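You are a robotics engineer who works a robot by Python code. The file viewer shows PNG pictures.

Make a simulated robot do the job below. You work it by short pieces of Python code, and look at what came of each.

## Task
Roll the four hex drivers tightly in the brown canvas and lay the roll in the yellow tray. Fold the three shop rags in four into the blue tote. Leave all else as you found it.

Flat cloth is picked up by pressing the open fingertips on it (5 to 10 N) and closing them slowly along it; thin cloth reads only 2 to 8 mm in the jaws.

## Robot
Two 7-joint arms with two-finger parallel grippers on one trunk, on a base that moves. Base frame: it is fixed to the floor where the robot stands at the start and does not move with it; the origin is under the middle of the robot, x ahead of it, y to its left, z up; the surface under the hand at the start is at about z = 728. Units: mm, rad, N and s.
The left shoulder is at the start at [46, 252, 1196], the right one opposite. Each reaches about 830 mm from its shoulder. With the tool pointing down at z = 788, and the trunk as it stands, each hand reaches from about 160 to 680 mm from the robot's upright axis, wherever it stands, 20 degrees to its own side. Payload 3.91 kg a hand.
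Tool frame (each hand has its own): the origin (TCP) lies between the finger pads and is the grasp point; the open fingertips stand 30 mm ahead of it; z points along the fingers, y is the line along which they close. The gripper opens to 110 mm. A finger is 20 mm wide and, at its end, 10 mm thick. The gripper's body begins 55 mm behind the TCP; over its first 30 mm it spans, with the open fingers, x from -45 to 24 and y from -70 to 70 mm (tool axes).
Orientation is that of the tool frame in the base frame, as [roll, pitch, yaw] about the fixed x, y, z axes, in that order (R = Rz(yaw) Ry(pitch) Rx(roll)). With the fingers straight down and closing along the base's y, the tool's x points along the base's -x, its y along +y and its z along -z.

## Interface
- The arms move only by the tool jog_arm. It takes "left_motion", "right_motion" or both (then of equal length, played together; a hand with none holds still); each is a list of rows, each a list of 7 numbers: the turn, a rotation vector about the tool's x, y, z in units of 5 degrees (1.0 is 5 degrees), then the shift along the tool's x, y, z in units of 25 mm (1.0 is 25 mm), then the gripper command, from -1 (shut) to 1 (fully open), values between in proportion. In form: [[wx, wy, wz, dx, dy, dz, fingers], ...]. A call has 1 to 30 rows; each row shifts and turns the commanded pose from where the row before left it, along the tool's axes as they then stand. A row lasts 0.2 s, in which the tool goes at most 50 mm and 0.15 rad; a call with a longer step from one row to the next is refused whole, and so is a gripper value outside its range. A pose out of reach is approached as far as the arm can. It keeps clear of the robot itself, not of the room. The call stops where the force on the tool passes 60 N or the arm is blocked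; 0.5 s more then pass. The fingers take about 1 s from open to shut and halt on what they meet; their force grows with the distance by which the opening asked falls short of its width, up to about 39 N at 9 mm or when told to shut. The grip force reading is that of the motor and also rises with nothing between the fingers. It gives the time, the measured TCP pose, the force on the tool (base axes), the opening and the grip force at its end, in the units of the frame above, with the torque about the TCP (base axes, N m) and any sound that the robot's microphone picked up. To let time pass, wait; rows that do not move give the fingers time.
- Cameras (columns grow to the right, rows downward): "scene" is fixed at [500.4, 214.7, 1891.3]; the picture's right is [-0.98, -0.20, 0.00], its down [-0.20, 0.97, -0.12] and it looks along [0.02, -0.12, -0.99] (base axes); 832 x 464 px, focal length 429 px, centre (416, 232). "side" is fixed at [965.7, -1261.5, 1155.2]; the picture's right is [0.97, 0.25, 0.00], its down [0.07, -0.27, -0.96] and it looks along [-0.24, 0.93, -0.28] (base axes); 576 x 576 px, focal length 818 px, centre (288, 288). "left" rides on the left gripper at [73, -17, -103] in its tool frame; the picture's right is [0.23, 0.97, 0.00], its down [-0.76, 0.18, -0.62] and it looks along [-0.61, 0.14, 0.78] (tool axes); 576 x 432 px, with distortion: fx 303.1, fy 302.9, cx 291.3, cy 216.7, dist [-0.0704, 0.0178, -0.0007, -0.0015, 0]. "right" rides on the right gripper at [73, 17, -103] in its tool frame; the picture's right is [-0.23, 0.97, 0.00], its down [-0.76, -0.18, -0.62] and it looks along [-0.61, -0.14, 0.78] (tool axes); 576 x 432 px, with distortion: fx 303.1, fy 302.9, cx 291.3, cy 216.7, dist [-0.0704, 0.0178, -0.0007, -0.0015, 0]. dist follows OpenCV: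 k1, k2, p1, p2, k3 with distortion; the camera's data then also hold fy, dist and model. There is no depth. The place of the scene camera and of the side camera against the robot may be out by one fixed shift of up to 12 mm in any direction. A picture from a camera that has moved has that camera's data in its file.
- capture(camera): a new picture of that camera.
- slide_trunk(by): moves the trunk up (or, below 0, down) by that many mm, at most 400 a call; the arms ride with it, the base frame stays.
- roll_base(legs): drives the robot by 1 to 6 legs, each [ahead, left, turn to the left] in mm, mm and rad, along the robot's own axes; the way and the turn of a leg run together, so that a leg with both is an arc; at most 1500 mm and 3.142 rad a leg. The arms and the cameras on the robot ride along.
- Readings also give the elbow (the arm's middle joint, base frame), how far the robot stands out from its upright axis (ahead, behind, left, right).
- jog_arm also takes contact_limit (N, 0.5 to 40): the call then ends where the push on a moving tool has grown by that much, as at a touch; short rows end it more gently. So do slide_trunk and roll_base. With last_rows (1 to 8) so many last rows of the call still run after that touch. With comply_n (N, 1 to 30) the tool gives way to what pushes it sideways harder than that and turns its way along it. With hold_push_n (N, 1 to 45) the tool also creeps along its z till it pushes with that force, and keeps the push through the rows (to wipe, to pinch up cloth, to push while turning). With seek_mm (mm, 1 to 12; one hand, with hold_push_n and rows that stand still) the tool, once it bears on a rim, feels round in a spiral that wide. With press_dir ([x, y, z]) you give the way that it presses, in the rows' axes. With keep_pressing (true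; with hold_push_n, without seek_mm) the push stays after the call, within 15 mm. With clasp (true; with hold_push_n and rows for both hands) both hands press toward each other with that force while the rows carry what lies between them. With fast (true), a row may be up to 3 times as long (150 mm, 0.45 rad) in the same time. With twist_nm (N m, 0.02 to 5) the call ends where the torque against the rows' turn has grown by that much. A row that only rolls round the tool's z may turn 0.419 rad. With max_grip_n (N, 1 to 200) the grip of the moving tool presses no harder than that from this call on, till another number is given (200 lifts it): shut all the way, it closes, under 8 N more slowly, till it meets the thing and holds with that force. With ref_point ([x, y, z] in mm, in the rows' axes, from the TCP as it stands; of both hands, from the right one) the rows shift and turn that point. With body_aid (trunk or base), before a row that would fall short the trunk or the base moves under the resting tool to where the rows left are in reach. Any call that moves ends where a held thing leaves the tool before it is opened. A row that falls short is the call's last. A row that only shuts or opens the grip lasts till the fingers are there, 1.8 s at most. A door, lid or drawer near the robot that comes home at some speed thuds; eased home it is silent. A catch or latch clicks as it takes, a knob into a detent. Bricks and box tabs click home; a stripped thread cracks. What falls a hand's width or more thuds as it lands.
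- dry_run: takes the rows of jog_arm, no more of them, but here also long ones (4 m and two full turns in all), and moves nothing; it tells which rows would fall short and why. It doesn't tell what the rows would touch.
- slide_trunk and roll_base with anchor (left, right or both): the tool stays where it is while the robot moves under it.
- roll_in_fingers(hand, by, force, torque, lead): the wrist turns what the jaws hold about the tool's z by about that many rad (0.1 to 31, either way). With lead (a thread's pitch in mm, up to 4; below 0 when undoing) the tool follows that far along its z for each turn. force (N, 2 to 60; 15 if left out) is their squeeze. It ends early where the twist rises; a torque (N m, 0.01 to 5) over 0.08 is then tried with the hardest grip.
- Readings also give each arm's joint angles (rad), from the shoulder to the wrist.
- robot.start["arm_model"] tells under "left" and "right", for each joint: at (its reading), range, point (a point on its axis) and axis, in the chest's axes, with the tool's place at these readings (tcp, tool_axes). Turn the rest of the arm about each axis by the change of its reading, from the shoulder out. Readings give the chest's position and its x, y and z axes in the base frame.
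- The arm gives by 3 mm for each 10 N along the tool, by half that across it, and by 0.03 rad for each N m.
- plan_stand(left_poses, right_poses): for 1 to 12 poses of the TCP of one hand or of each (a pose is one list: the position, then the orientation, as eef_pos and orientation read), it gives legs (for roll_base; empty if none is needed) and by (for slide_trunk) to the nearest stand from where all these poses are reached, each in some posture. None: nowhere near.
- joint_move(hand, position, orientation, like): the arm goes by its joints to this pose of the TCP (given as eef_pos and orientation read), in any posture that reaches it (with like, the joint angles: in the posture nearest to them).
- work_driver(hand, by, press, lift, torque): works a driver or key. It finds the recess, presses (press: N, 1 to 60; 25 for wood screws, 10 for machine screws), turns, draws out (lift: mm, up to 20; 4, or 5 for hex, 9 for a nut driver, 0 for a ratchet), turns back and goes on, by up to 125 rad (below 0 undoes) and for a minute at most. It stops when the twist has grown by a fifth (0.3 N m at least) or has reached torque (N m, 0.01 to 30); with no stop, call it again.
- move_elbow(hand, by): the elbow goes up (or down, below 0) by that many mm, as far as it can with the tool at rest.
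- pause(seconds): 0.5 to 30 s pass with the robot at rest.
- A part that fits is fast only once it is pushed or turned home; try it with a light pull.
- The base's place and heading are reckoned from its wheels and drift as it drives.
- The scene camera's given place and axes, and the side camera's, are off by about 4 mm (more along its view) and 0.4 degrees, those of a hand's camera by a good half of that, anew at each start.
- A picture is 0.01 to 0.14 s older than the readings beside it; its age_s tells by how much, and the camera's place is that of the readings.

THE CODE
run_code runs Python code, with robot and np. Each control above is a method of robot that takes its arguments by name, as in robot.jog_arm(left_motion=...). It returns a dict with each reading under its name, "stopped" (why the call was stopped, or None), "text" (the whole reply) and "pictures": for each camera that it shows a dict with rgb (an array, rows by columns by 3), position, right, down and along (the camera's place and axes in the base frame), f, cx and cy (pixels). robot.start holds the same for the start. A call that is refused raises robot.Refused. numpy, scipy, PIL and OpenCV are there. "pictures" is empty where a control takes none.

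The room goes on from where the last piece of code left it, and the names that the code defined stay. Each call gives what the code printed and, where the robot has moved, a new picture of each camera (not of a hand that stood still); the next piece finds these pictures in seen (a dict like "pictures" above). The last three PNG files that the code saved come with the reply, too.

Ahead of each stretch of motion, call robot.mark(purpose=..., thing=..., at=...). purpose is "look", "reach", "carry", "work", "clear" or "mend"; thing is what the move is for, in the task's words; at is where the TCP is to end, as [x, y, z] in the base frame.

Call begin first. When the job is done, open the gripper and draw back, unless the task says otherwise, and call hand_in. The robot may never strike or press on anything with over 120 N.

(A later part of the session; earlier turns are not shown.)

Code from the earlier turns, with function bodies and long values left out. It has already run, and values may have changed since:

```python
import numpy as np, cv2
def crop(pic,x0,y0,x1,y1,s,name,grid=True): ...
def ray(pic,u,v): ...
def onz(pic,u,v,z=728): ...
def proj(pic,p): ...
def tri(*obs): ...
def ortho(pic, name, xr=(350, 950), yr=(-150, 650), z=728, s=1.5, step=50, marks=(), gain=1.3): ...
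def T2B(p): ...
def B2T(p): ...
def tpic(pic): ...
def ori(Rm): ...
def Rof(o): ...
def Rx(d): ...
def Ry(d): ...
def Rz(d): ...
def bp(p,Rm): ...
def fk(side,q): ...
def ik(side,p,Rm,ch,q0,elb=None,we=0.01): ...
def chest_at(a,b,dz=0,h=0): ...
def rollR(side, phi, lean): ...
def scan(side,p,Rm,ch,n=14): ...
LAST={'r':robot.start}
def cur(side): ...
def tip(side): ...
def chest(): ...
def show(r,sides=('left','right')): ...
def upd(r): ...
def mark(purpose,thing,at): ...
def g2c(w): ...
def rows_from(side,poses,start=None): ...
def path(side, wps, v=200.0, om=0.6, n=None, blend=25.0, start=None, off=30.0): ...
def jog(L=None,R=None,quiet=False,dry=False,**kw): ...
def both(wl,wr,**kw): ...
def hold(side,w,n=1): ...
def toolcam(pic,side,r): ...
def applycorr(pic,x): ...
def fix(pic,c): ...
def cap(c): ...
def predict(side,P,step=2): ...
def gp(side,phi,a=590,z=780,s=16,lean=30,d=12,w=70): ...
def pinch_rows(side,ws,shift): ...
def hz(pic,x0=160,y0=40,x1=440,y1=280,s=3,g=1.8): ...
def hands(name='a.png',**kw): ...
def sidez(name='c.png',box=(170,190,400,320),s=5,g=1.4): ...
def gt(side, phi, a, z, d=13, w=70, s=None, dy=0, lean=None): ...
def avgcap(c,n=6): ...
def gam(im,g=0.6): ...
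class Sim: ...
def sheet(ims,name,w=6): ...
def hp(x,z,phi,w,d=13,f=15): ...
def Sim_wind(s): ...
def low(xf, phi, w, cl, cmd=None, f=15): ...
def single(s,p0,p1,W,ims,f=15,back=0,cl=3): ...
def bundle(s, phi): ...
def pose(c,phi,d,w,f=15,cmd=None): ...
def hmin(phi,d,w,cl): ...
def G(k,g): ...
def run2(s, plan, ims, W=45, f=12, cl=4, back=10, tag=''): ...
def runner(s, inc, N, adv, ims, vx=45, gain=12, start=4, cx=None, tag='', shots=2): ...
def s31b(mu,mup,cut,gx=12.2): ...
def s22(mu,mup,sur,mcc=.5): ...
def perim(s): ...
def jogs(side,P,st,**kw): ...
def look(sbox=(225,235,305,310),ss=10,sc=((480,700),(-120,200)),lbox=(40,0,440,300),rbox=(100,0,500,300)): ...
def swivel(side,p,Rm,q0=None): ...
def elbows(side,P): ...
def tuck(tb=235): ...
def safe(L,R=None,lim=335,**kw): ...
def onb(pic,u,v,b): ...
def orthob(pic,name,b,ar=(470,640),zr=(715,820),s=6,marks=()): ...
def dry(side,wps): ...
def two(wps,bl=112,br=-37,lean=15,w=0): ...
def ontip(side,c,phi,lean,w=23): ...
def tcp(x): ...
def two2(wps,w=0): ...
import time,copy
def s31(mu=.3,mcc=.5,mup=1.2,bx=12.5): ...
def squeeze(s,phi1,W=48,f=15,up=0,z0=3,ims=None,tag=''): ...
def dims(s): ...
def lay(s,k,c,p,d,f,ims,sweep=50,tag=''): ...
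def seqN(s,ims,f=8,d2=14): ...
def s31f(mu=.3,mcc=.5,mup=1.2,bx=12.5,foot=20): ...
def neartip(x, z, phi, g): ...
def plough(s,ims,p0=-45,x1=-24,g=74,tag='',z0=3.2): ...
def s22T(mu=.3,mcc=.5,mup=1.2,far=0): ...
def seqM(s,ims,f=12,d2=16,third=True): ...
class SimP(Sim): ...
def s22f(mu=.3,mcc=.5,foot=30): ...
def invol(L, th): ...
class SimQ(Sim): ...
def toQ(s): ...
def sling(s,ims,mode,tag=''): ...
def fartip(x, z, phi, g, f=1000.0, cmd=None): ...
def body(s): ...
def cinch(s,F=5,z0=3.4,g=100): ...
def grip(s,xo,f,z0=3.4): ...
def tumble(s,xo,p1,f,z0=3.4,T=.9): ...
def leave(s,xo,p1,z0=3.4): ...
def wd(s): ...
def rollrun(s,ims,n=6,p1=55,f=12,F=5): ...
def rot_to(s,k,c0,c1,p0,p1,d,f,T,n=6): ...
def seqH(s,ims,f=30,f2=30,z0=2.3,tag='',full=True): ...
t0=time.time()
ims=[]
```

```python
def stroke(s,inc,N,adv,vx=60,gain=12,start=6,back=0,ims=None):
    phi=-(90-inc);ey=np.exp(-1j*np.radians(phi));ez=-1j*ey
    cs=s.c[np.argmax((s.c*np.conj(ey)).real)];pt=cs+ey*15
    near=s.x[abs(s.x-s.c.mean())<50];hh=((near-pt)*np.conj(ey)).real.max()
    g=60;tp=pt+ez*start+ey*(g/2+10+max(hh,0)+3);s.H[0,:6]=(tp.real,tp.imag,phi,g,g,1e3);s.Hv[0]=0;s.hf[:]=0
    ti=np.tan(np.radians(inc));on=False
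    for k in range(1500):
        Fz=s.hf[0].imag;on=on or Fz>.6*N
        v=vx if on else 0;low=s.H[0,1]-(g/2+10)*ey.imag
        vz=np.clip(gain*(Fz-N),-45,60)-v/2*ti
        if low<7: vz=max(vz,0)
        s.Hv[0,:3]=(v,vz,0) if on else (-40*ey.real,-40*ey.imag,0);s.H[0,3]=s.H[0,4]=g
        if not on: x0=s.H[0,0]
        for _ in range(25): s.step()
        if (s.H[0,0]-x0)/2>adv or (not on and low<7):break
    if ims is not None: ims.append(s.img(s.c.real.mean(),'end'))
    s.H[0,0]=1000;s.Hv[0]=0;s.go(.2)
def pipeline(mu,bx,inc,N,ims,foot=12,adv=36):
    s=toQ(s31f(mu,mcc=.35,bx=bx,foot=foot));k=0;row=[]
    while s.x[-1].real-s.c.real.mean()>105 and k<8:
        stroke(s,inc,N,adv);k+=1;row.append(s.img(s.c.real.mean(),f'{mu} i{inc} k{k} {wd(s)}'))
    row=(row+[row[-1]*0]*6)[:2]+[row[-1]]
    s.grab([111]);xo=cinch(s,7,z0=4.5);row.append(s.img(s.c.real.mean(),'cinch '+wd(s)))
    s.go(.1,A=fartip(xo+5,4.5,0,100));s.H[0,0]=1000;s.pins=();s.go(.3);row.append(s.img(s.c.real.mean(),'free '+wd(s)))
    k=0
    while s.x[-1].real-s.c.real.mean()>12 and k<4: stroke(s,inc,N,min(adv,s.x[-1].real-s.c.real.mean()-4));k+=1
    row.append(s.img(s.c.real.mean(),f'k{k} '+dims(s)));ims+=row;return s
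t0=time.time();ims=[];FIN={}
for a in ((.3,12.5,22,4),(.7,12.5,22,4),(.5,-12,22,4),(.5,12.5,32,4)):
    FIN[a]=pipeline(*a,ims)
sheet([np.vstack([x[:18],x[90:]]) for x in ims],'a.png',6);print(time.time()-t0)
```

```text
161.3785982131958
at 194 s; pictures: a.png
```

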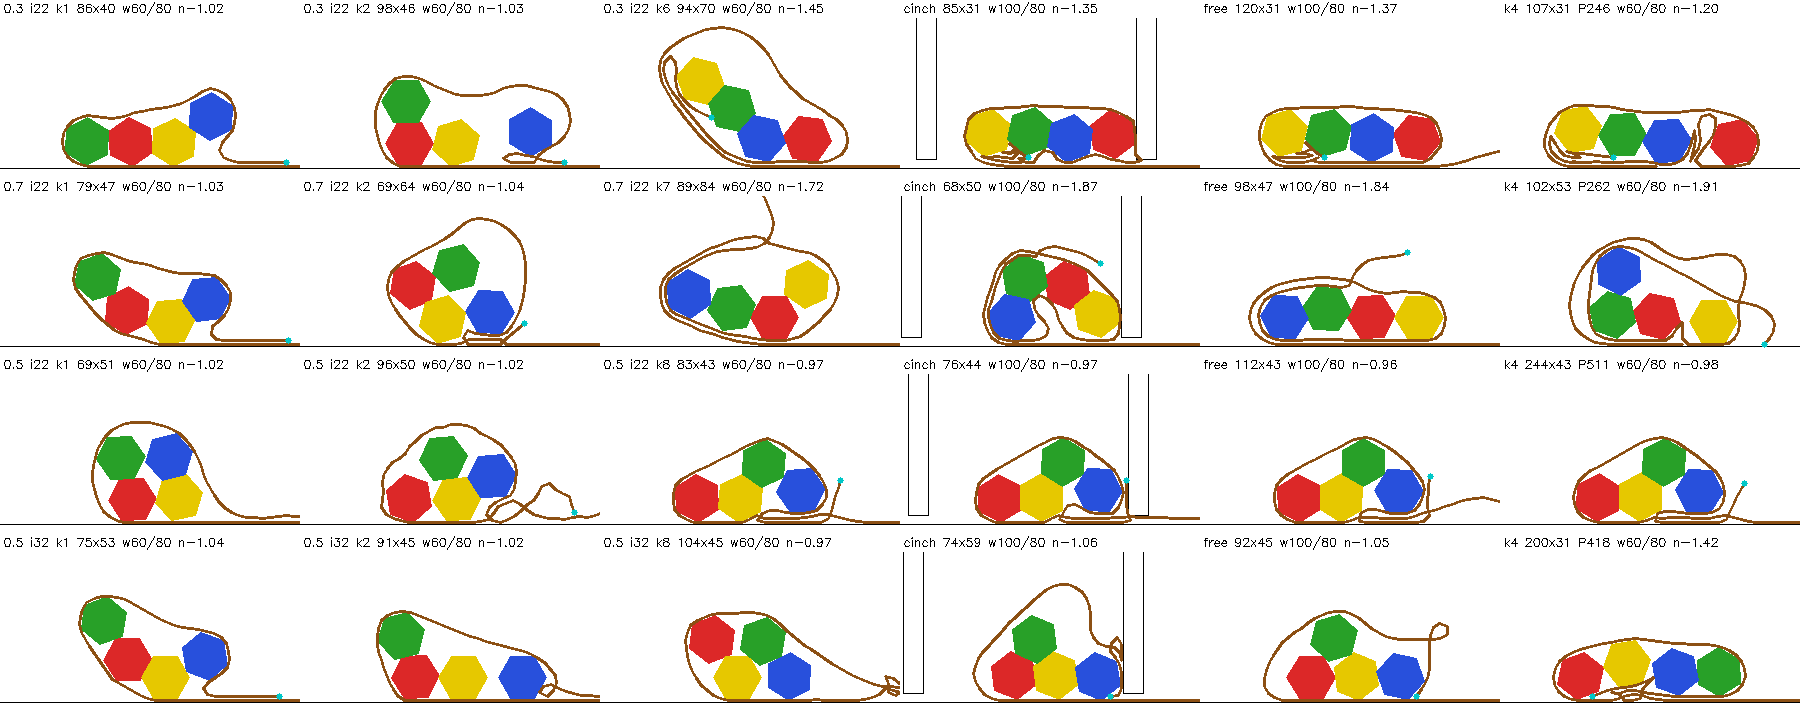

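```python
def seqE(s,ims,n=6,f=15,d=20,z0=3.6,tag='',H=62,shots=(0,1,2,4)):
    s.H[:,0]=1000;xo=s.c.real.max()+12+2+10+8;g=76
    s.H[0,:6]=(*fartip(xo,70,0,g)[:3],g,g,1e3);s.Hv[:]=0;s.go(.4,A=fartip(xo,z0+3,0,g));s.go(.15,A=fartip(xo-7,z0,0,g));xo-=7
    grip(s,xo,f,z0);tumble(s,xo,45,f,z0=z0,T=.7);ims.append(s.img(s.c.real.mean(),tag))
    c=s.H[0,0]+1j*s.H[0,1]+1j*np.exp(-1j*np.radians(45))*(23-z0);prev=(0,23-z0)
    for i in range(1,n):
        k=i%2;j,dj=prev;wo=74
        dd=d
        if i==1:
            wo=62;dd=min(d,(c.imag-2.5-(wo/2+9)*.707)/.707)
        s.H[k,:6]=(*pose(c,-45,-45,wo)[:3],wo,wo,f);s.Hv[:]=0;s.go(.35,**G(k,pose(c,-45,dd,wo,f)));s.go(.45,**G(k,pose(c,-45,dd,0,f)))
        if i in (1,): ims.append(s.img(c.real,f'G{i+1} d{dd:.0f}'))
        w=s.H[j,3]+12;c2=c-np.exp(-1j*np.radians(45))*(5 if i==1 else 0)
        s.go(.2,**G(j,pose(c2,45,dj,w,f)));s.go(.3,**G(j,pose(c2,45,-45,w,f)));s.H[j,0]=1000
        p1=45 if i<n-1 else 0;c1=complex(c.real-10,H);rot_to(s,k,c,c1,-45,p1,dd,f,.8 if p1 else .4);c=c1;prev=(k,dd)
        if i in (1,2,4): ims.append(s.img(c.real,f'turn{i+1}'))
    s.go(.3,**G(k,pose(c+25j,0,dd,0,f)));s.go(.6,**G(k,pose(complex(c.real-50,27),0,dd,0,f)));w=s.H[k,3]+14
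    s.go(.3,**G(k,pose(complex(c.real-50,27),0,dd,w,f)));s.go(.3,**G(k,pose(complex(c.real-50,27),0,-50,w,f)));s.H[k,0]=1000;s.go(.3);ims.append(s.img(s.c.real.mean(),dims(s)))
    return s
t0=time.time();ims=[]
for mu,foot,f in ((.3,22,15),(.7,22,15),(.5,8,15),(.5,22,30)):
    s=s22f(mu,mcc=.35,foot=foot);seqE(s,ims,f=f,tag=f'{mu} foot{foot} f{f}')
sheet([np.vstack([x[:18],x[30:]]) for x in ims],'a.png',6);print(time.time()-t0)
```

```text
121.99090337753296
at 194 s; pictures: a.png
```

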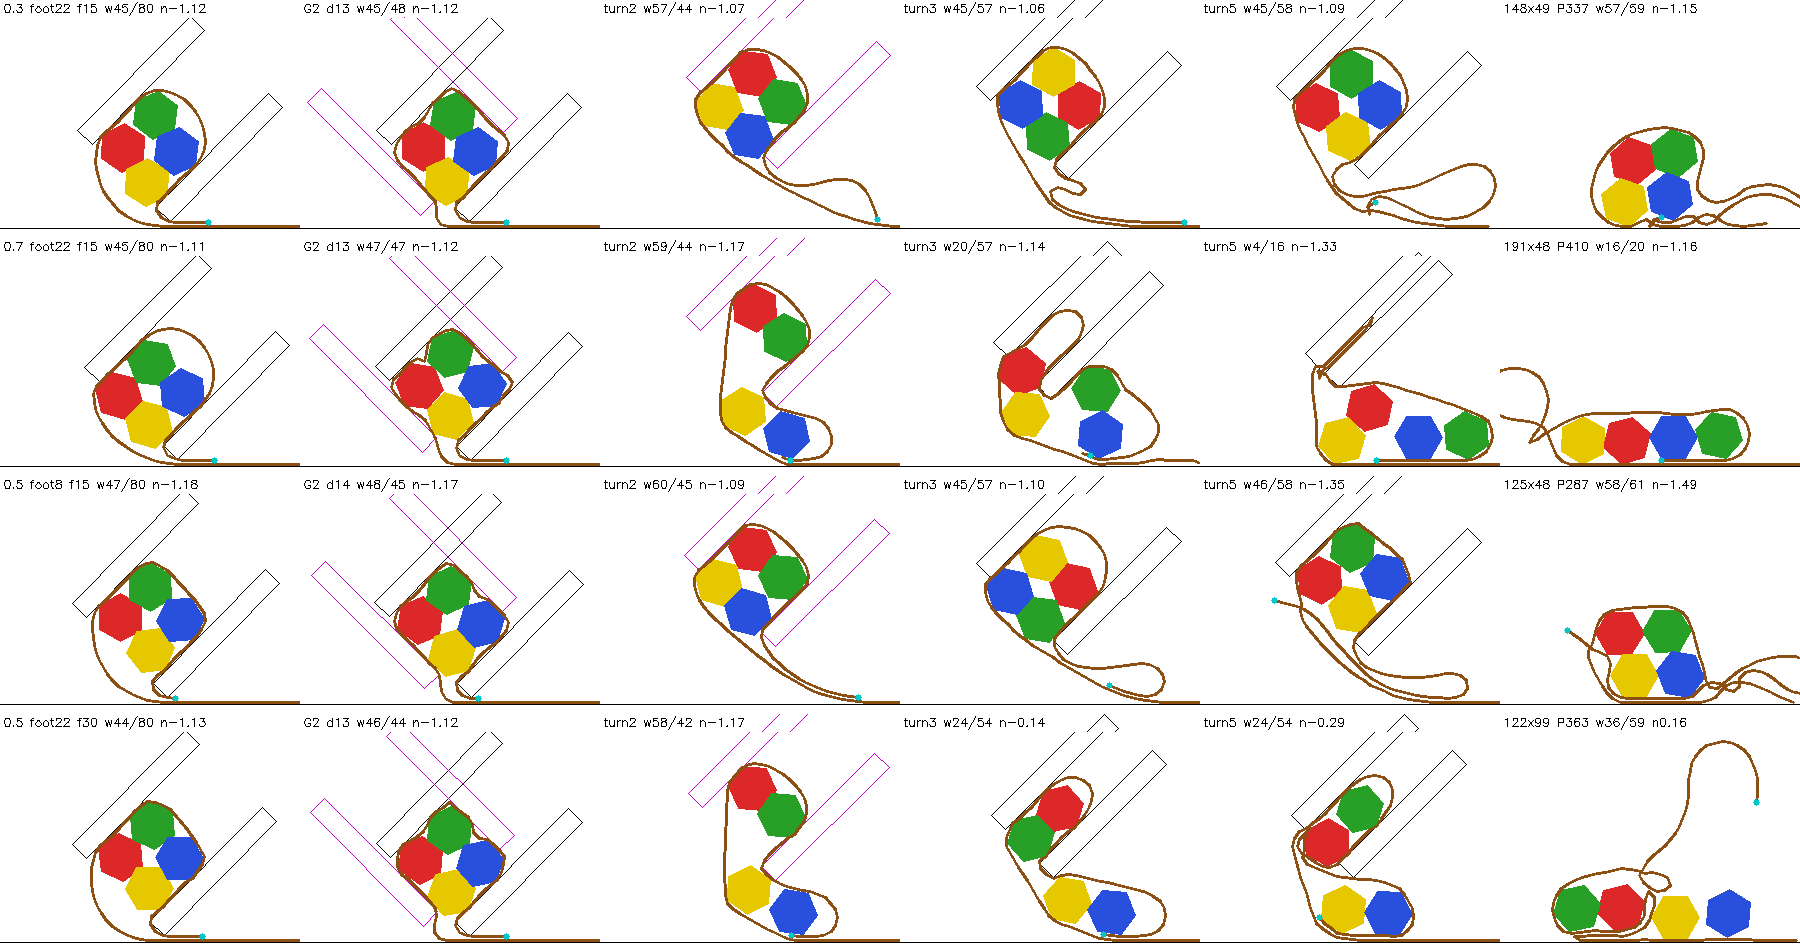

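```python
show(LAST['r'])
wl,wr=two2([(460,750,12,107,15,-5)])
L1,R1=both(wl,wr,v=70)
for a,b,z,phi,ln in ((435,107,768,12,0),(560,185,790,0,30),(560,175,785,0,40),(575,185,790,0,20)):
    Rm=rollR('left',phi,ln);print(a,b,z,ln);swivel('left',np.array([a,b,z])-30*Rm[:,2],Rm)
dry('right',[((590,36,820),rollR('right',0,0)),((597,36,750),rollR('right',0,0))])
dry('right',[((590,36,820),rollR('right',0,0)),((583,-300,950),rollR('right',0,0)),((583,-477,900),rollR('right',0,0)),((583,-477,790),rollR('right',20,0)),((605,-477,750),rollR('right',45,0))])
```

```text
t 193.0 stopped: None
  left tip [475.  106.8 757.4] z [-0.17  0.   -0.99] w 1.8 gf 39.1 F [ 0.2  0.5 -0.2] elb [333. 357. 991.] q [ 1.01  0.71 -1.12  1.9   1.03 -1.67 -0.54]
  right tip [467.3 -29.5 753.8] z [-0.17  0.26 -0.95] w 1.8 gf 39.2 F [-0.2  0.5  0.1] elb [ 394. -375.  961.] q [ 1.11  0.18 -1.3   1.6   1.02 -1.44 -0.28]
435 107 768 0
   [ 0.64  0.55 -0.68  2.02  0.8  -1.98 -0.68] 1.7 [264. 319. 922.] [480. 107. 982.]
   [ 0.64  0.55 -0.69  2.02  0.8  -1.98 -0.68] 1.1 [265. 320. 923.] [480. 107. 983.]
   [ 0.64  0.56 -0.69  2.03  0.81 -1.98 -0.67] 0.5 [265. 320. 923.] [480. 107. 983.]
   [ 0.69  0.6  -0.75  2.03  0.86 -1.94 -0.63] 0.6 [273. 331. 933.] [480. 108. 983.]
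560 185 790 30
   [ 0.6   0.23  0.17  1.67  0.76 -1.98 -1.5 ] 0.9 [268. 242. 892.] [559. 295. 980.]
   [ 0.6   0.3   0.11  1.66  0.84 -1.93 -1.45] 0.1 [265. 262. 897.] [560. 295. 980.]
   [ 0.59  0.47 -0.06  1.66  1.03 -1.78 -1.33] 0.1 [259. 311. 916.] [560. 295. 980.]
   [ 0.62  0.62 -0.22  1.67  1.17 -1.64 -1.26] 0.2 [259. 349. 939.] [560. 295. 980.]
560 175 785 40
   [ 0.61  0.19  0.27  1.57  0.85 -1.98 -1.58] 0.5 [270. 230. 890.] [560. 316. 953.]
   [ 0.59  0.29  0.15  1.57  0.99 -1.88 -1.5 ] 0.0 [262. 262. 896.] [560. 316. 954.]
   [ 0.58  0.47 -0.03  1.57  1.19 -1.71 -1.41] 0.0 [254. 312. 914.] [560. 316. 954.]
   [ 0.6   0.62 -0.21  1.57  1.34 -1.56 -1.36] 0.1 [253. 350. 938.] [560. 316. 954.]
575 185 790 20
   [ 0.65  0.23  0.07  1.68  0.6  -1.98 -1.46] 1.1 [283. 240. 897.] [574. 260. 996.]
   [ 0.65  0.31 -0.    1.68  0.69 -1.93 -1.39] 0.3 [281. 261. 903.] [575. 260. 997.]
   [ 0.66  0.47 -0.17  1.68  0.88 -1.81 -1.26] 0.4 [279. 307. 922.] [574. 260. 997.]
   [ 0.7   0.6  -0.32  1.68  1.01 -1.69 -1.18] 0.6 [281. 341. 944.] [574. 260. 997.]
right right hand would fall short: row 2 (row 2: the arm would meet the robot's body; short by 10.0 mm and 0.0 rad; the last pose is in reach with the trunk moved by -50.0 mm; with body_aid the robot looks for a place from which the rows are in reach)
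right right hand would fall short: row 5 (row 5: the arm is stretched; short by 17.0 mm and 0.122 rad; the last pose is in reach with the trunk moved by -150.0 mm; with body_aid the robot looks for a place from which the rows are in reach)
at 194 s; pictures: scene, side
```

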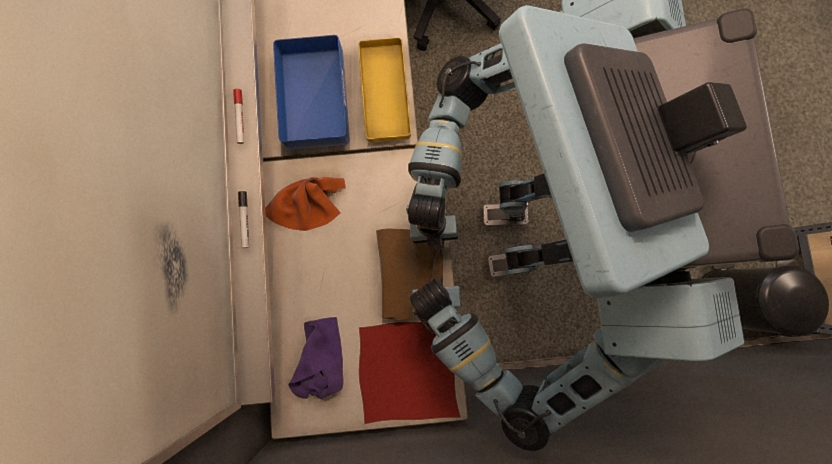

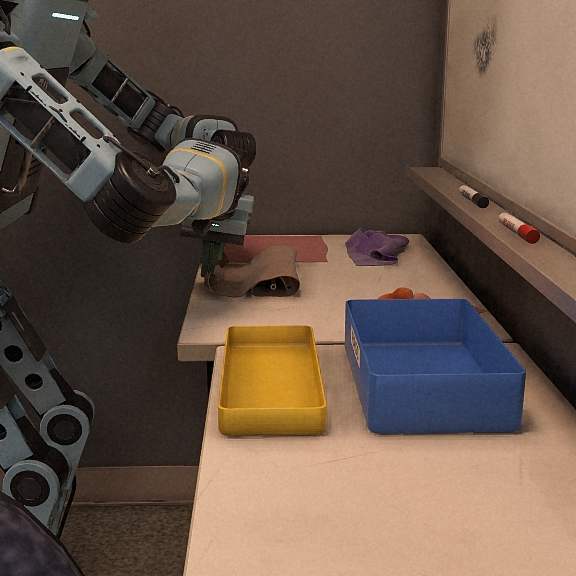

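```python
def topgrip(s,ims,f=30,zt=25.5,g=34,p0=0,p1=45,tag='',fwd=24,sweep=110,hi=175):
    s.H[:,0]=1000;s.Hv[:]=0;cb=s.c[np.argmax(s.c.imag)];d=cb.imag-zt
    s.H[0,:6]=(*pose(cb,p0,-30,g)[:3],g,g,f);s.go(.4,A=pose(cb,p0,d,g,f));s.go(.4,A=pose(cb,p0,d,0,f));ims.append(s.img(cb.real,tag))
    s.go(.5,A=pose(cb+40j,p0,d,0,f));ims.append(s.img(cb.real,'up'))
    x=cb.real;s.go(.5,A=pose(x+60+1j*hi,0,d,0,f));s.go(.2);dep=hi-s.c.imag.min()+14
    x2=x+60-sweep;s.go(.8,A=pose(x2+1j*dep,0,d,0,f));ims.append(s.img(x2,'down'))
    R=dep-13;n=6
    for m in range(1,n+1):
        u=m/n;an=np.radians(72*u);s.go(.13,A=pose(x2+fwd*u+R*np.sin(an)*.9+1j*(13+R*np.cos(an)),p1*u,d,0,f))
    ims.append(s.img(s.c.real.mean(),'fwd'))
    c=s.H[0,0]+1j*s.H[0,1]+1j*np.exp(-1j*np.radians(p1))*d;w=s.H[0,3]+10
    s.go(.25,A=pose(c,p1,d,w,f));s.go(.3,A=pose(c,p1,-40,w,f));s.H[0,0]=1000;s.go(.3);ims.append(s.img(s.c.real.mean(),dims(s)));return s
t0=time.time();ims=[];TG={}
for mu,bx in ((.3,12.5),(.3,-12),(.6,12.5),(.6,-12),(1.,12.5)):
    TG[mu,bx]=topgrip(s31(mu,mcc=.35,bx=bx),ims,tag=f'{mu} {bx}')
sheet([np.vstack([x[:18],x[30:]]) for x in ims],'a.png',5);print(time.time()-t0)
```

```text
44.63181471824646
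at 194 s; pictures: a.png
```

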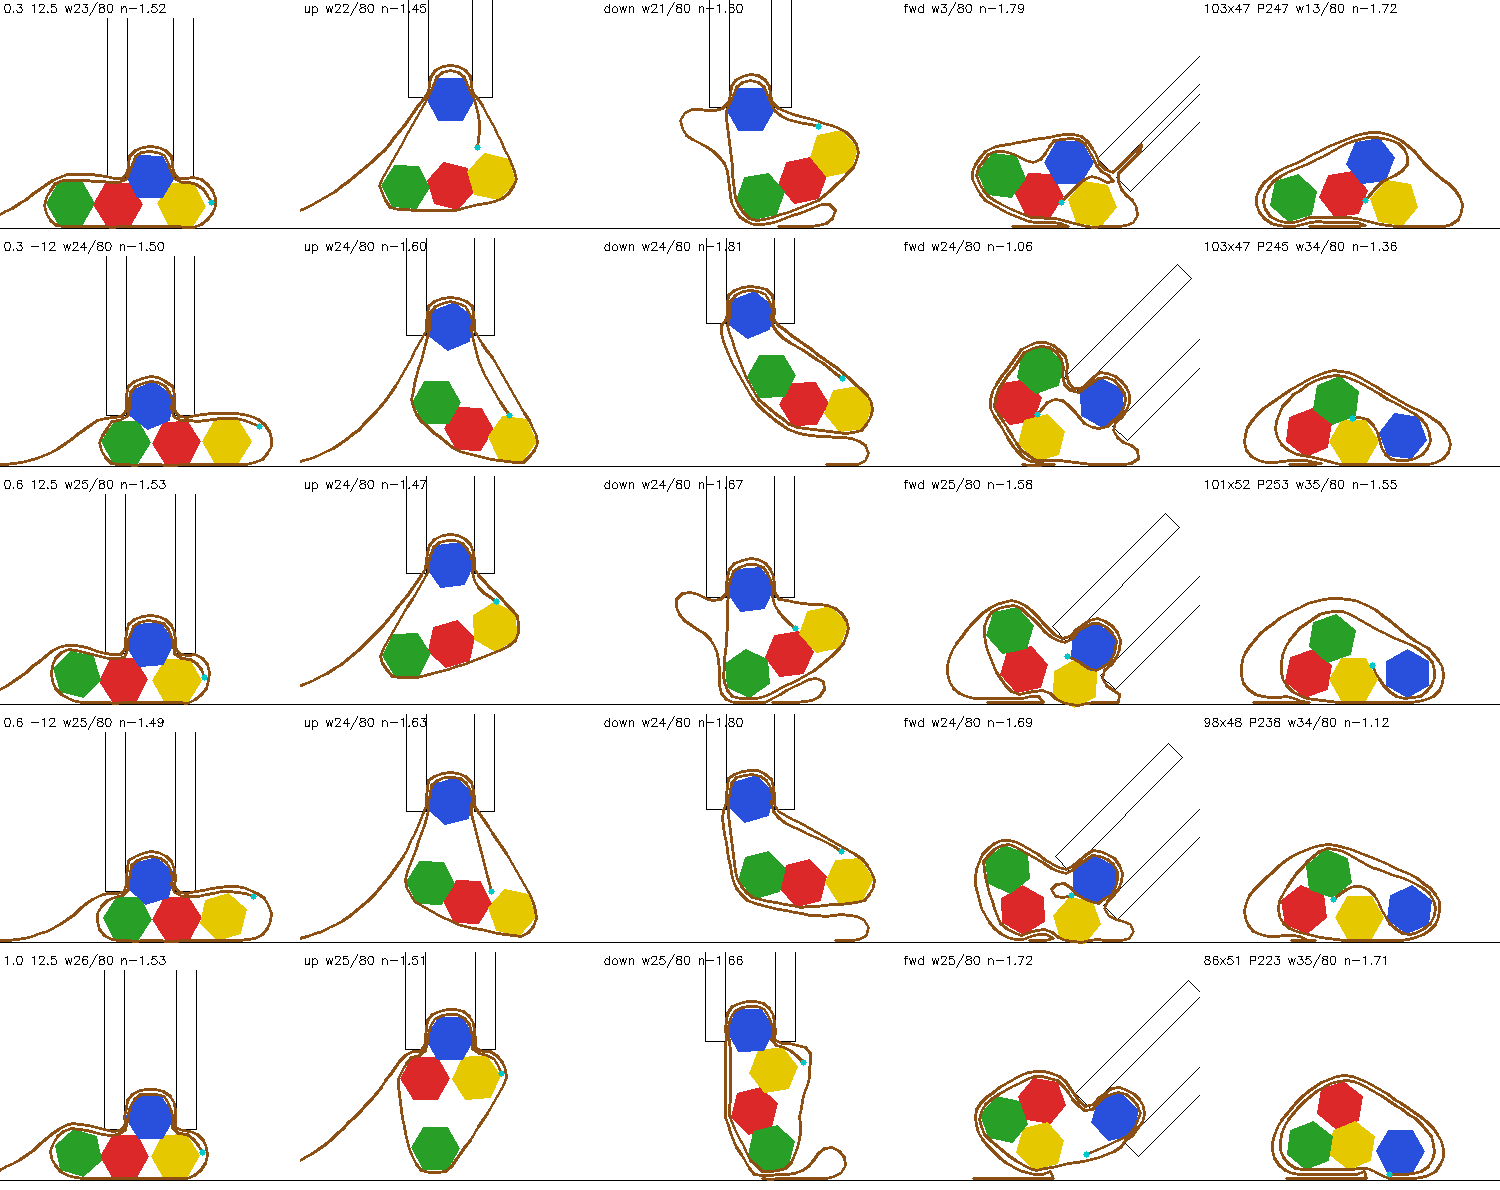

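```python
def wipecinch(s,ims,zt=8,pull=55,Tmax=12,tag='',ph=0,gapx=1):
    s.H[:,0]=1000;s.Hv[:]=0;i=105;s.grab([i]);s.mv([s.pp[0]+12j])
    xs=s.c.real.min()-12.1-4.4-gapx;g=100
    def nt(z): t=xs+1j*z+np.exp(-1j*np.radians(ph))*(g/2);return (t.real,t.imag,ph,g,1e3)
    s.H[0,:6]=(*nt(50)[:3],g,g,1e3);s.go(.6,A=nt(zt));s.Hv[:]=0;ims.append(s.img(0,tag+f' T{abs(s.T):.1f}'))
    done=0
    for k in range(int(pull/2.5)):
        s.mv([s.pp[0]-2.5],v=50);done+=2.5
        if k==7: ims.append(s.img(0,f'p{done} T{abs(s.T):.1f}'))
        if k==14: ims.append(s.img(0,f'p{done} T{abs(s.T):.1f}'))
        if abs(s.T)>Tmax: break
    while len(ims)%5!=3: ims.append(ims[-1]*0)
    ims.append(s.img(0,f'p{done} T{abs(s.T):.1f}'))
    for k in range(160):
        w=s.H[0,3];s.H[0,4]=0;s.H[0,5]=15;s.Hv[0,:3]=(np.clip((xs+w/2-s.H[0,0])*60,-80,80),np.clip((3.5-s.H[0,1])*10,-20,20),0)
        for _ in range(25): s.step()
    s.Hv[:]=0;s.pins=();ims.append(s.img(0,'grip'));return s
t0=time.time();ims=[];WC={}
for mu,bx in ((.3,12.5),(.3,-12),(.6,12.5),(.6,-12),(1.,12.5),(1.,-12)):
    WC[mu,bx]=wipecinch(toQ(s31(mu,mcc=.35,bx=bx)),ims,tag=f'{mu} {bx}')
sheet([np.vstack([x[:18],x[90:]]) for x in ims],'a.png',5);print(time.time()-t0)
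```

```text
21.739620447158813
at 194 s; pictures: a.png
```

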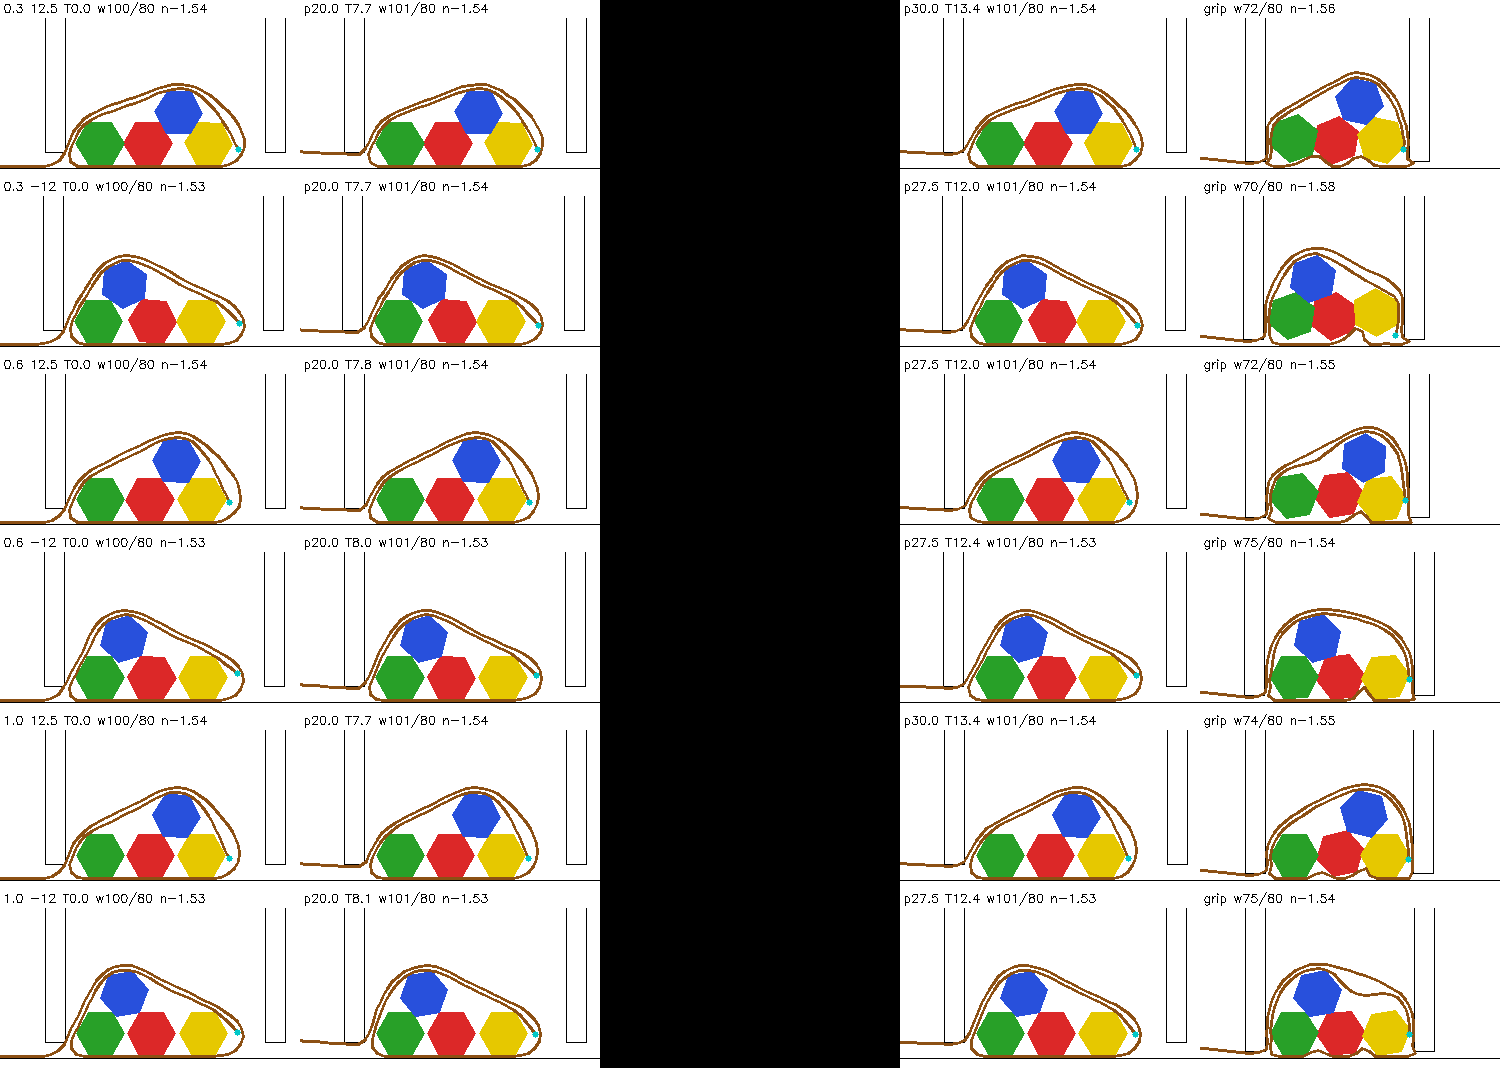

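```python
def doT(mu,foot,err,mcc=.35):
    s=s22f(mu,mcc=mcc,foot=max(foot,0));s.H[:,0]=1000
    if foot<0:
        P=np.array([[29,4-foot-6],[27.5,12-min(0,foot+12)],[27,35],[20,46],[-20,46],[-28,35],[-28,10],[-20,1],[450,1.]])
        L=np.r_[0,np.cumsum(np.linalg.norm(np.diff(P,axis=0),axis=1))];u=np.arange(s.n)*s.h
        s.x=np.interp(u,L,P[:,0])+1j*np.interp(u,L,P[:,1]);s.v[:]=0;s.go(.2)
    i=105;L=s.x[i].real-19
    s.pull(i,[invol(L-14,np.radians(a)) for a in (15,30,50,70)]+[invol(L+err,np.radians(a)) for a in (90,105,120,135,150,165,180,190,197)],v=300)
    s.go(.2);return s
def G1(s,ims,mode,f=15,tag=''):
    s.Hv[:]=0
    if mode=='plain':
        s.pin=None;s.go(.3);x=s.c.real.mean();g=96;s.H[0,:6]=(x,60,0,g,g,f);s.go(.4,A=(x,3.4,0,g,f));s.go(.7,A=(x,3.4,0,0,f))
    else:
        xs=s.c.real.min()-12.1-5.5;g=84;s.H[0,:6]=(xs+g/2,60,0,g,g,f);s.go(.3,A=(xs+g/2,30,0,g,1e3));s.pin=None;s.go(.4,A=(xs+g/2,3.4,0,g,1e3))
        for k in range(150):
            w=s.H[0,3];s.H[0,4]=0;s.H[0,5]=f;s.Hv[0,:3]=(np.clip((xs+1.5+w/2-s.H[0,0])*60,-80,80),0,0)
            for _ in range(25): s.step()
        s.Hv[:]=0
    ims.append(s.img(s.H[0,0],tag))
def hoh(s,ims,n,f=15,d2=22,pend=0,lift=True):
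    x=s.H[0,0];c=complex(x,23.4);d=20;c1=complex(x,66);s.go(.3,A=pose(c+15j,0,d,0,f));rot_to(s,0,c+15j,c1,0,45,d,f,.5);c=c1;dj=d
    for i in range(1,n):
        k=i%2;j=1-k;wo=82
        s.H[k,:6]=(*pose(c,-45,-45,wo)[:3],wo,wo,f);s.Hv[:]=0;s.go(.35,**G(k,pose(c,-45,d2,wo,f)));s.go(.45,**G(k,pose(c,-45,d2,0,f)))
        w=s.H[j,3]+14;s.go(.2,**G(j,pose(c,45,dj,w,f)));s.go(.3,**G(j,pose(c,45,-45,w,f)));s.H[j,0]=1000;dj=d2
        p1=45 if i<n-1 else pend;rot_to(s,k,c,c,-45,p1,d2,f,.7 if p1==45 else .4)
        if i==1: ims.append(s.img(x,'turn2'))
    s.go(.3,**G(k,pose(c+25j,pend,d2,0,f)));s.go(.5);ims.append(s.img(x,'hang'))
    end=91-s.x[-1].imag-26;cz=complex(x-15-1.3*max(end,0),max(91-(s.c.imag.min()-16.5),d2+4))
    s.go(.4,**G(k,pose(complex(x,min(91,91-s.x[-1].imag+10)),pend,d2,0,f)));s.go(.9,**G(k,pose(cz,pend,d2,0,f)));w=s.H[k,3]+14
    s.go(.3,**G(k,pose(cz,pend,d2,w,f)));s.go(.3,**G(k,pose(cz,pend,-50,w,f)));s.H[k,0]=1000;s.go(.3);ims.append(s.img(s.c.real.mean(),dims(s)))
t0=time.time();ims=[];TT={}
for key in ((.3,22,-7),(.6,22,-5),(.4,0,0),(.4,-10,0)):
    TT[key]=doT(*key)
    for mode in ('plain','wipe'):
        s=copy.deepcopy(TT[key]);ims.append(s.img(0,str(key)));G1(s,ims,mode,tag=mode);hoh(s,ims,3)
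sheet([np.vstack([x[:18],x[30:]]) for x in ims],'a.png',5);print(time.time()-t0)
```

```text
189.96795511245728
at 194 s; pictures: a.png
```

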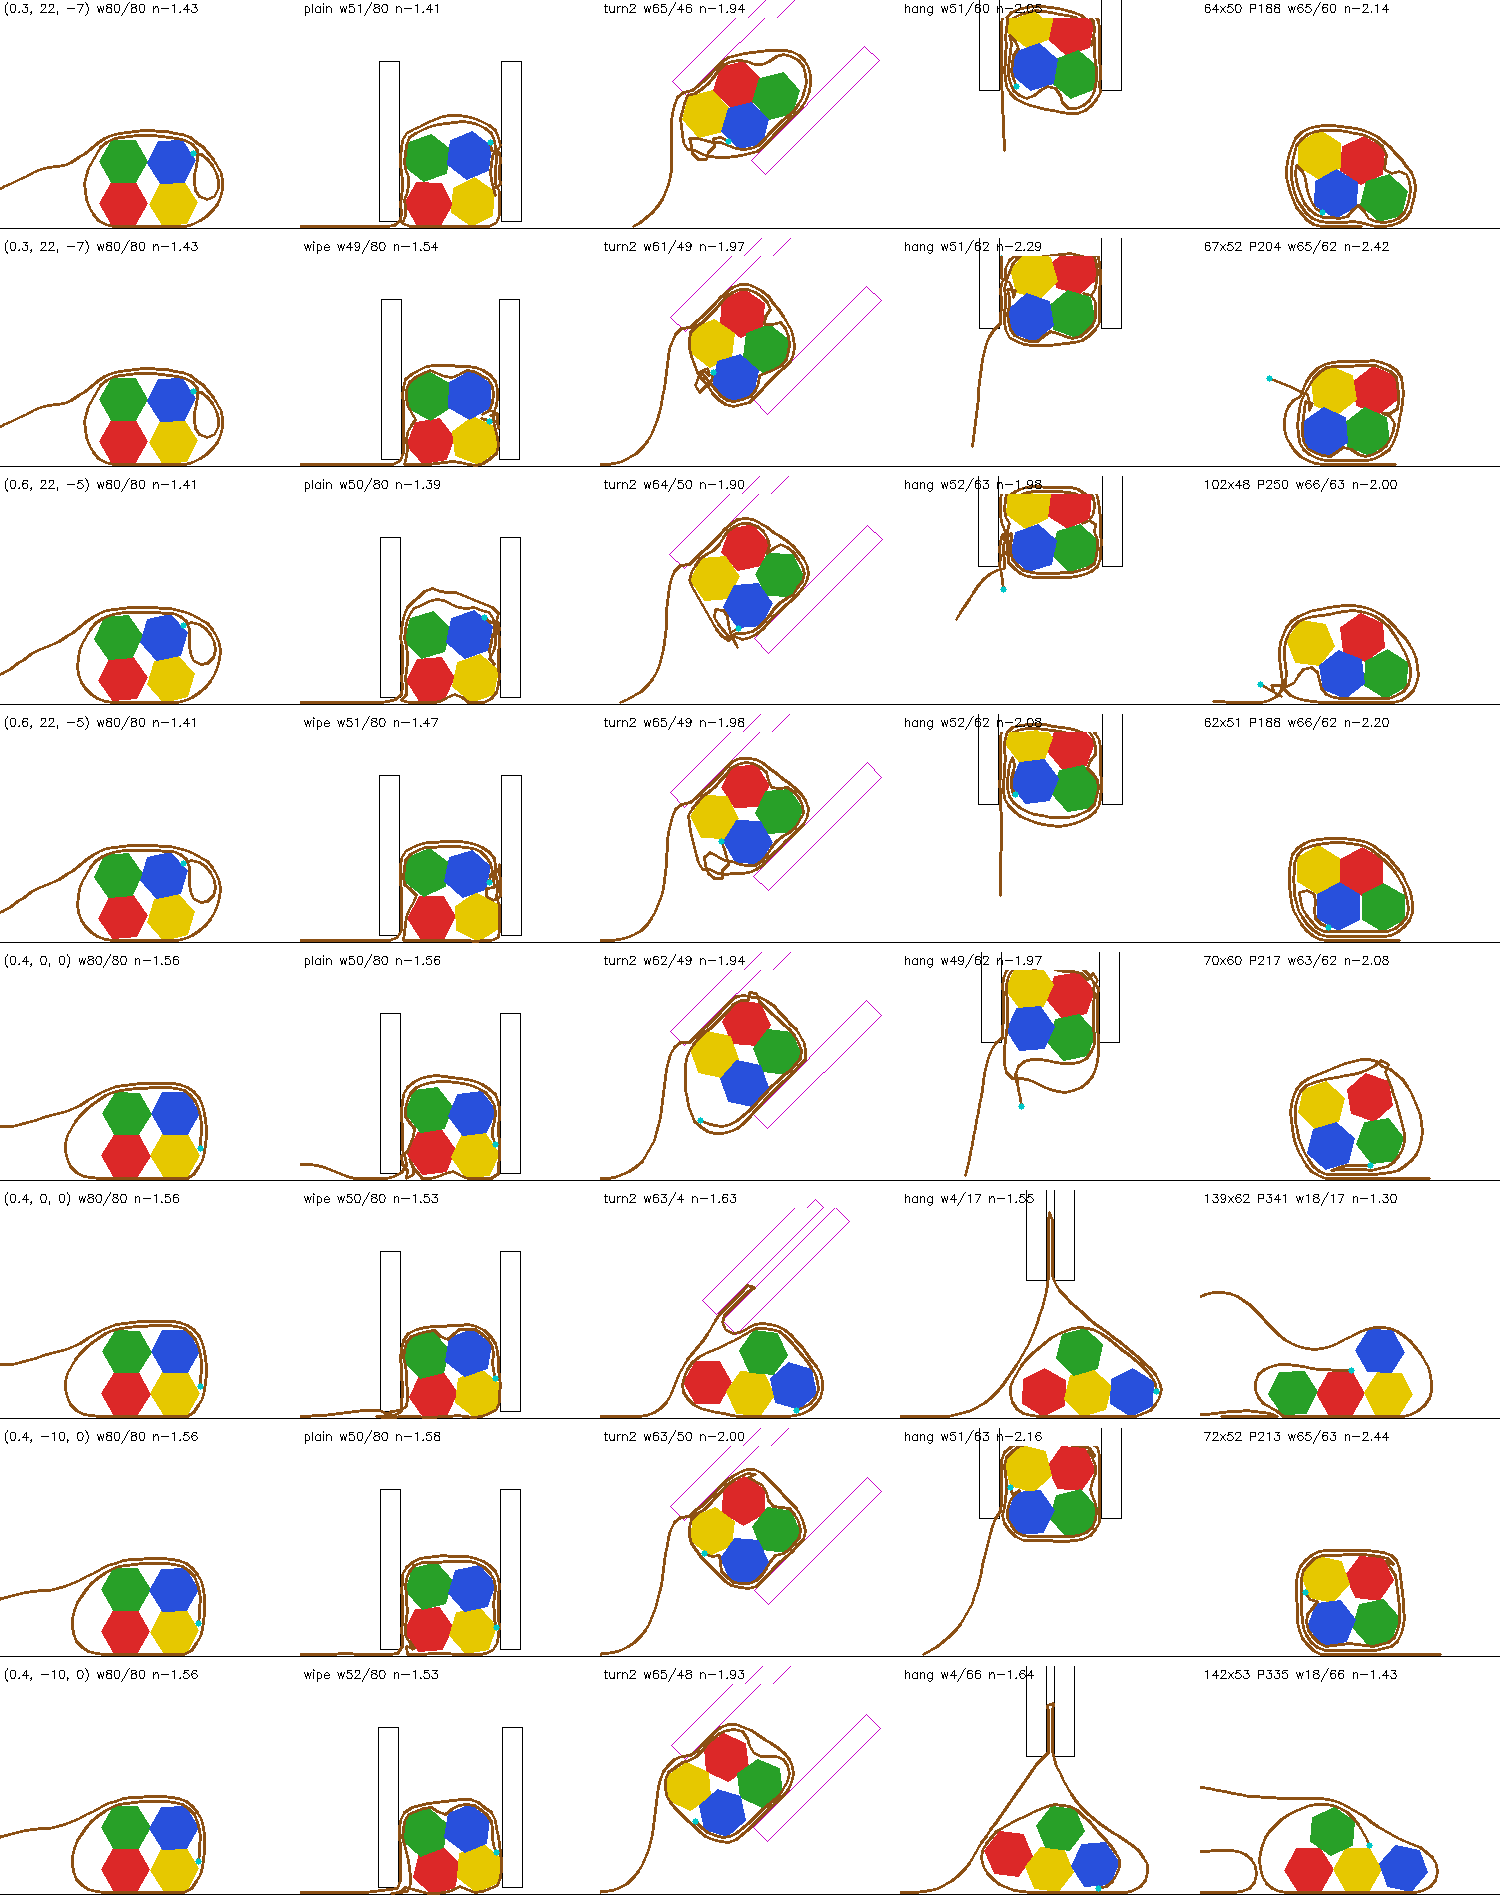

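```python
def lifttail(s,ims,ang,tag=''):
    s.H[:,0]=1000;i=105;s.grab([i]);k=int(np.argmin(abs(s.x[20:70]-(32+1j))))+20;L=(i-k)*4-6
    piv=42+12j
    s.mv([piv+(L-45)*np.exp(1j*np.radians(a)) for a in (160,140,120,ang)],v=400);s.mv([piv+(L-12)*np.exp(1j*np.radians(ang))],v=200)
    ims.append(s.img(0,tag))
    for e in (12,10,10,10,10):
        s.mv([s.pp[0]+e*np.exp(1j*np.radians(ang))],v=60);s.go(.1);ims.append(s.img(0,f'T{abs(s.T):.1f}'))
t0=time.time();ims=[]
for mu,bx,ang in ((.3,12.5,90),(.6,12.5,90),(1.,12.5,90),(.6,-12,90),(.3,-12,90),(.6,12.5,115)):
    lifttail(toQ(s31(mu,mcc=.35,bx=bx)),ims,ang,f'{mu} {bx} {ang}')
sheet([np.vstack([x[:18],x[100:]]) for x in ims],'a.png',6);print(time.time()-t0)
```

```text
30.22805666923523
at 194 s; pictures: a.png
```

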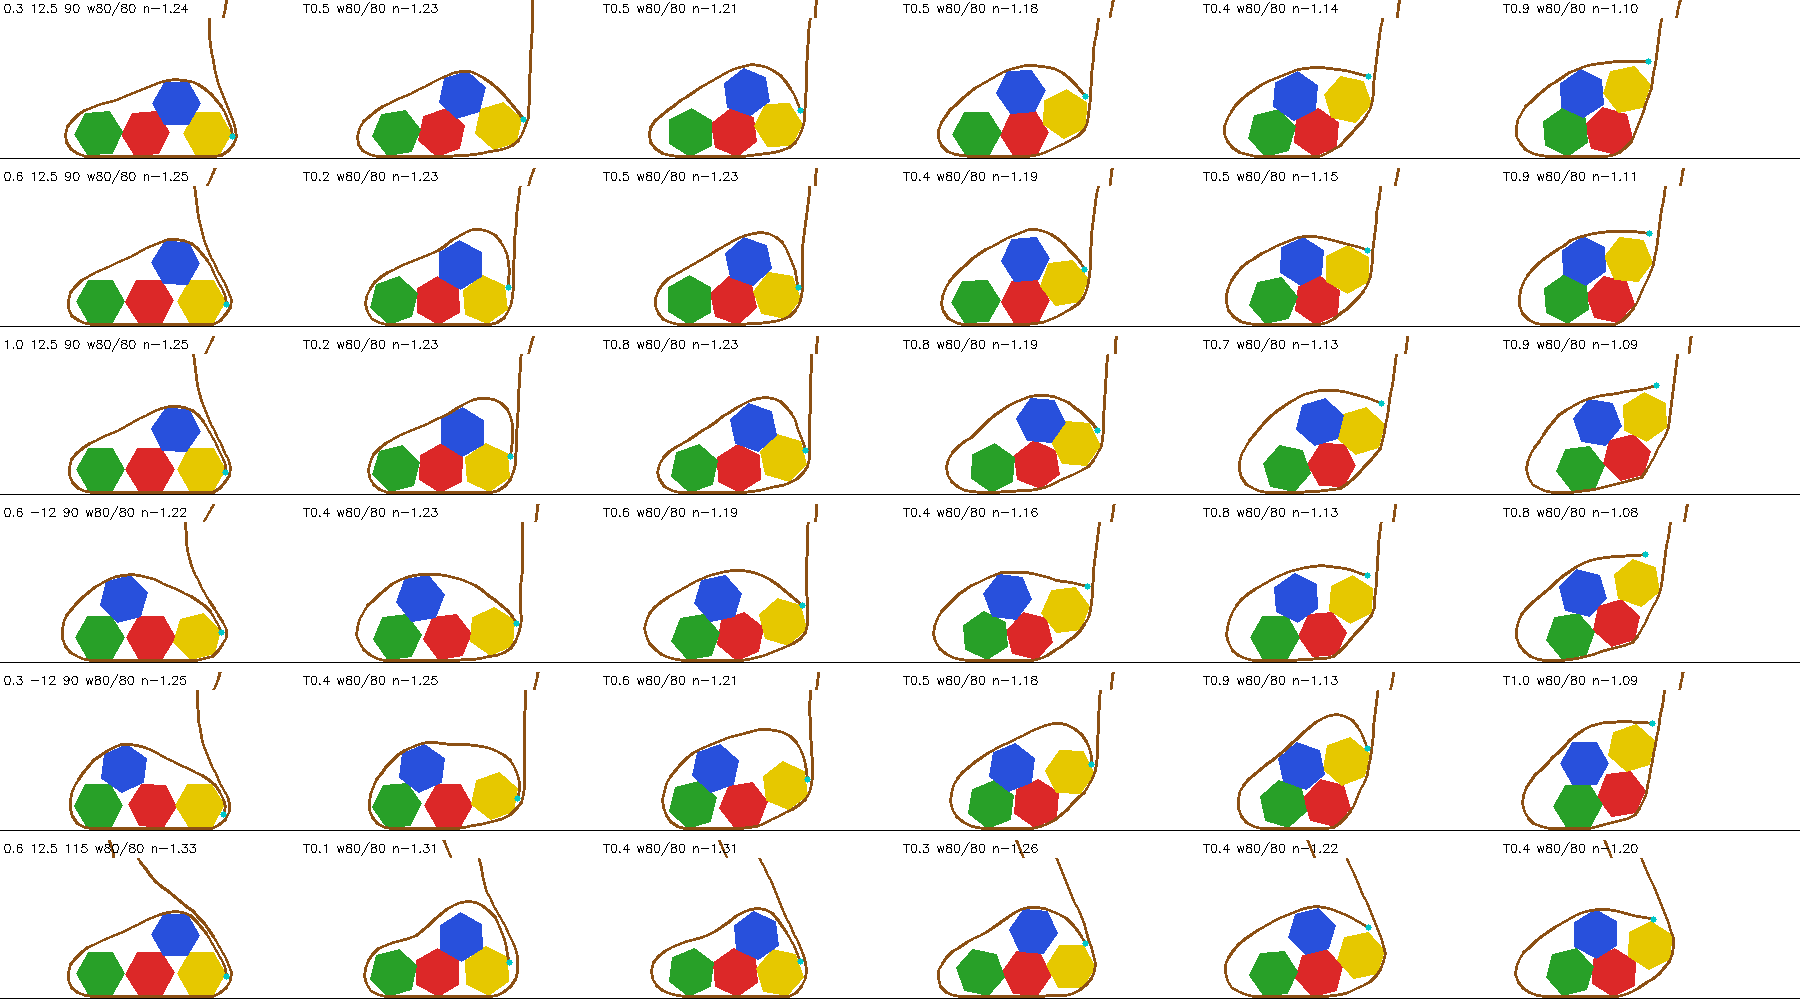

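```python
mark('mend','brown canvas',(740,107,745))
wl,wr=two2([(495,820,5,107,15,-4),(560,872,-5,107,16,-2),(655,882,-12,107,18,0)])
L,R=both(wl,wr,v=170,blend=30)
predict('left',L)
r=jog(L,R)
r=upd(robot.roll_base(legs=[[55,0,0]]));show(r);print(r['robot x, y, heading'])
wl,wr=two2([(742,860,-12,107,20,0),(748,800,-6,107,23,2),(742,755,0,107,25,2)])
L,R=both(wl,wr,v=130,blend=25)
r=jog(L,R)
q=avgcap('side');q['rgb']=gam(q['rgb']);crop(q,235,215,415,305,7,'a.png')
q=avgcap('scene');q['rgb']=gam(q['rgb'],0.8);ortho(q,'c.png',xr=(520,840),yr=(-120,200),z=740,s=3,step=20,gain=1)
```

```text
left elbow b [359. 364. 360. 345. 331. 331.] end [ 403.  331. 1046.] max err 0.0 q [ 1.32  0.61 -1.03  1.71  0.94 -1.65 -0.68]
t 195.8 stopped: None
  left tip [655.3 108.3 881.2] z [ 0.21 -0.   -0.98] w 1.8 gf 39.1 F [-0.2  0.2 -0.3] elb [ 402.  330. 1044.] q [ 1.3   0.61 -1.01  1.71  0.93 -1.66 -0.69]
  right tip [652.3 -28.8 878.6] z [ 0.2   0.3  -0.93] w 1.8 gf 39.3 F [-0.5  0.5  0.2] elb [ 454. -359. 1042.] q [ 1.4   0.13 -1.18  1.41  0.96 -1.39 -0.48]
t 197.7 stopped: None
  left tip [709.3 108.4 881.6] z [ 0.21 -0.   -0.98] w 1.8 gf 39.3 F [ 0.3  0.3 -0.4] elb [ 457.  331. 1044.] q [ 1.3   0.61 -1.01  1.71  0.93 -1.66 -0.69]
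  right tip [706.4 -28.7 878.7] z [ 0.2   0.3  -0.93] w 1.8 gf 39.0 F [-0.4  0.7  0.2] elb [ 509. -360. 1042.] q [ 1.4   0.14 -1.19  1.42  0.96 -1.39 -0.48]
[187.6, -41.8, 0.28]
t 200.0 stopped: None
  left tip [742.1 106.6 754.6] z [ 0. -0. -1.] w 1.8 gf 39.0 F [ 0.2  0.1 -0.1] elb [ 477.  260. 1017.] q [ 1.28  0.38 -1.07  1.1   0.95 -1.49 -0.97]
  right tip [742.2 -30.4 751.3] z [ 0.    0.42 -0.91] w 1.8 gf 39.1 F [-0.2  0.6  0.2] elb [ 494. -294. 1022.] q [ 1.32 -0.07 -1.09  0.7   1.17 -1.14 -1.  ]
at 200 s; pictures: scene, right, left, side, a.png, c.png
```

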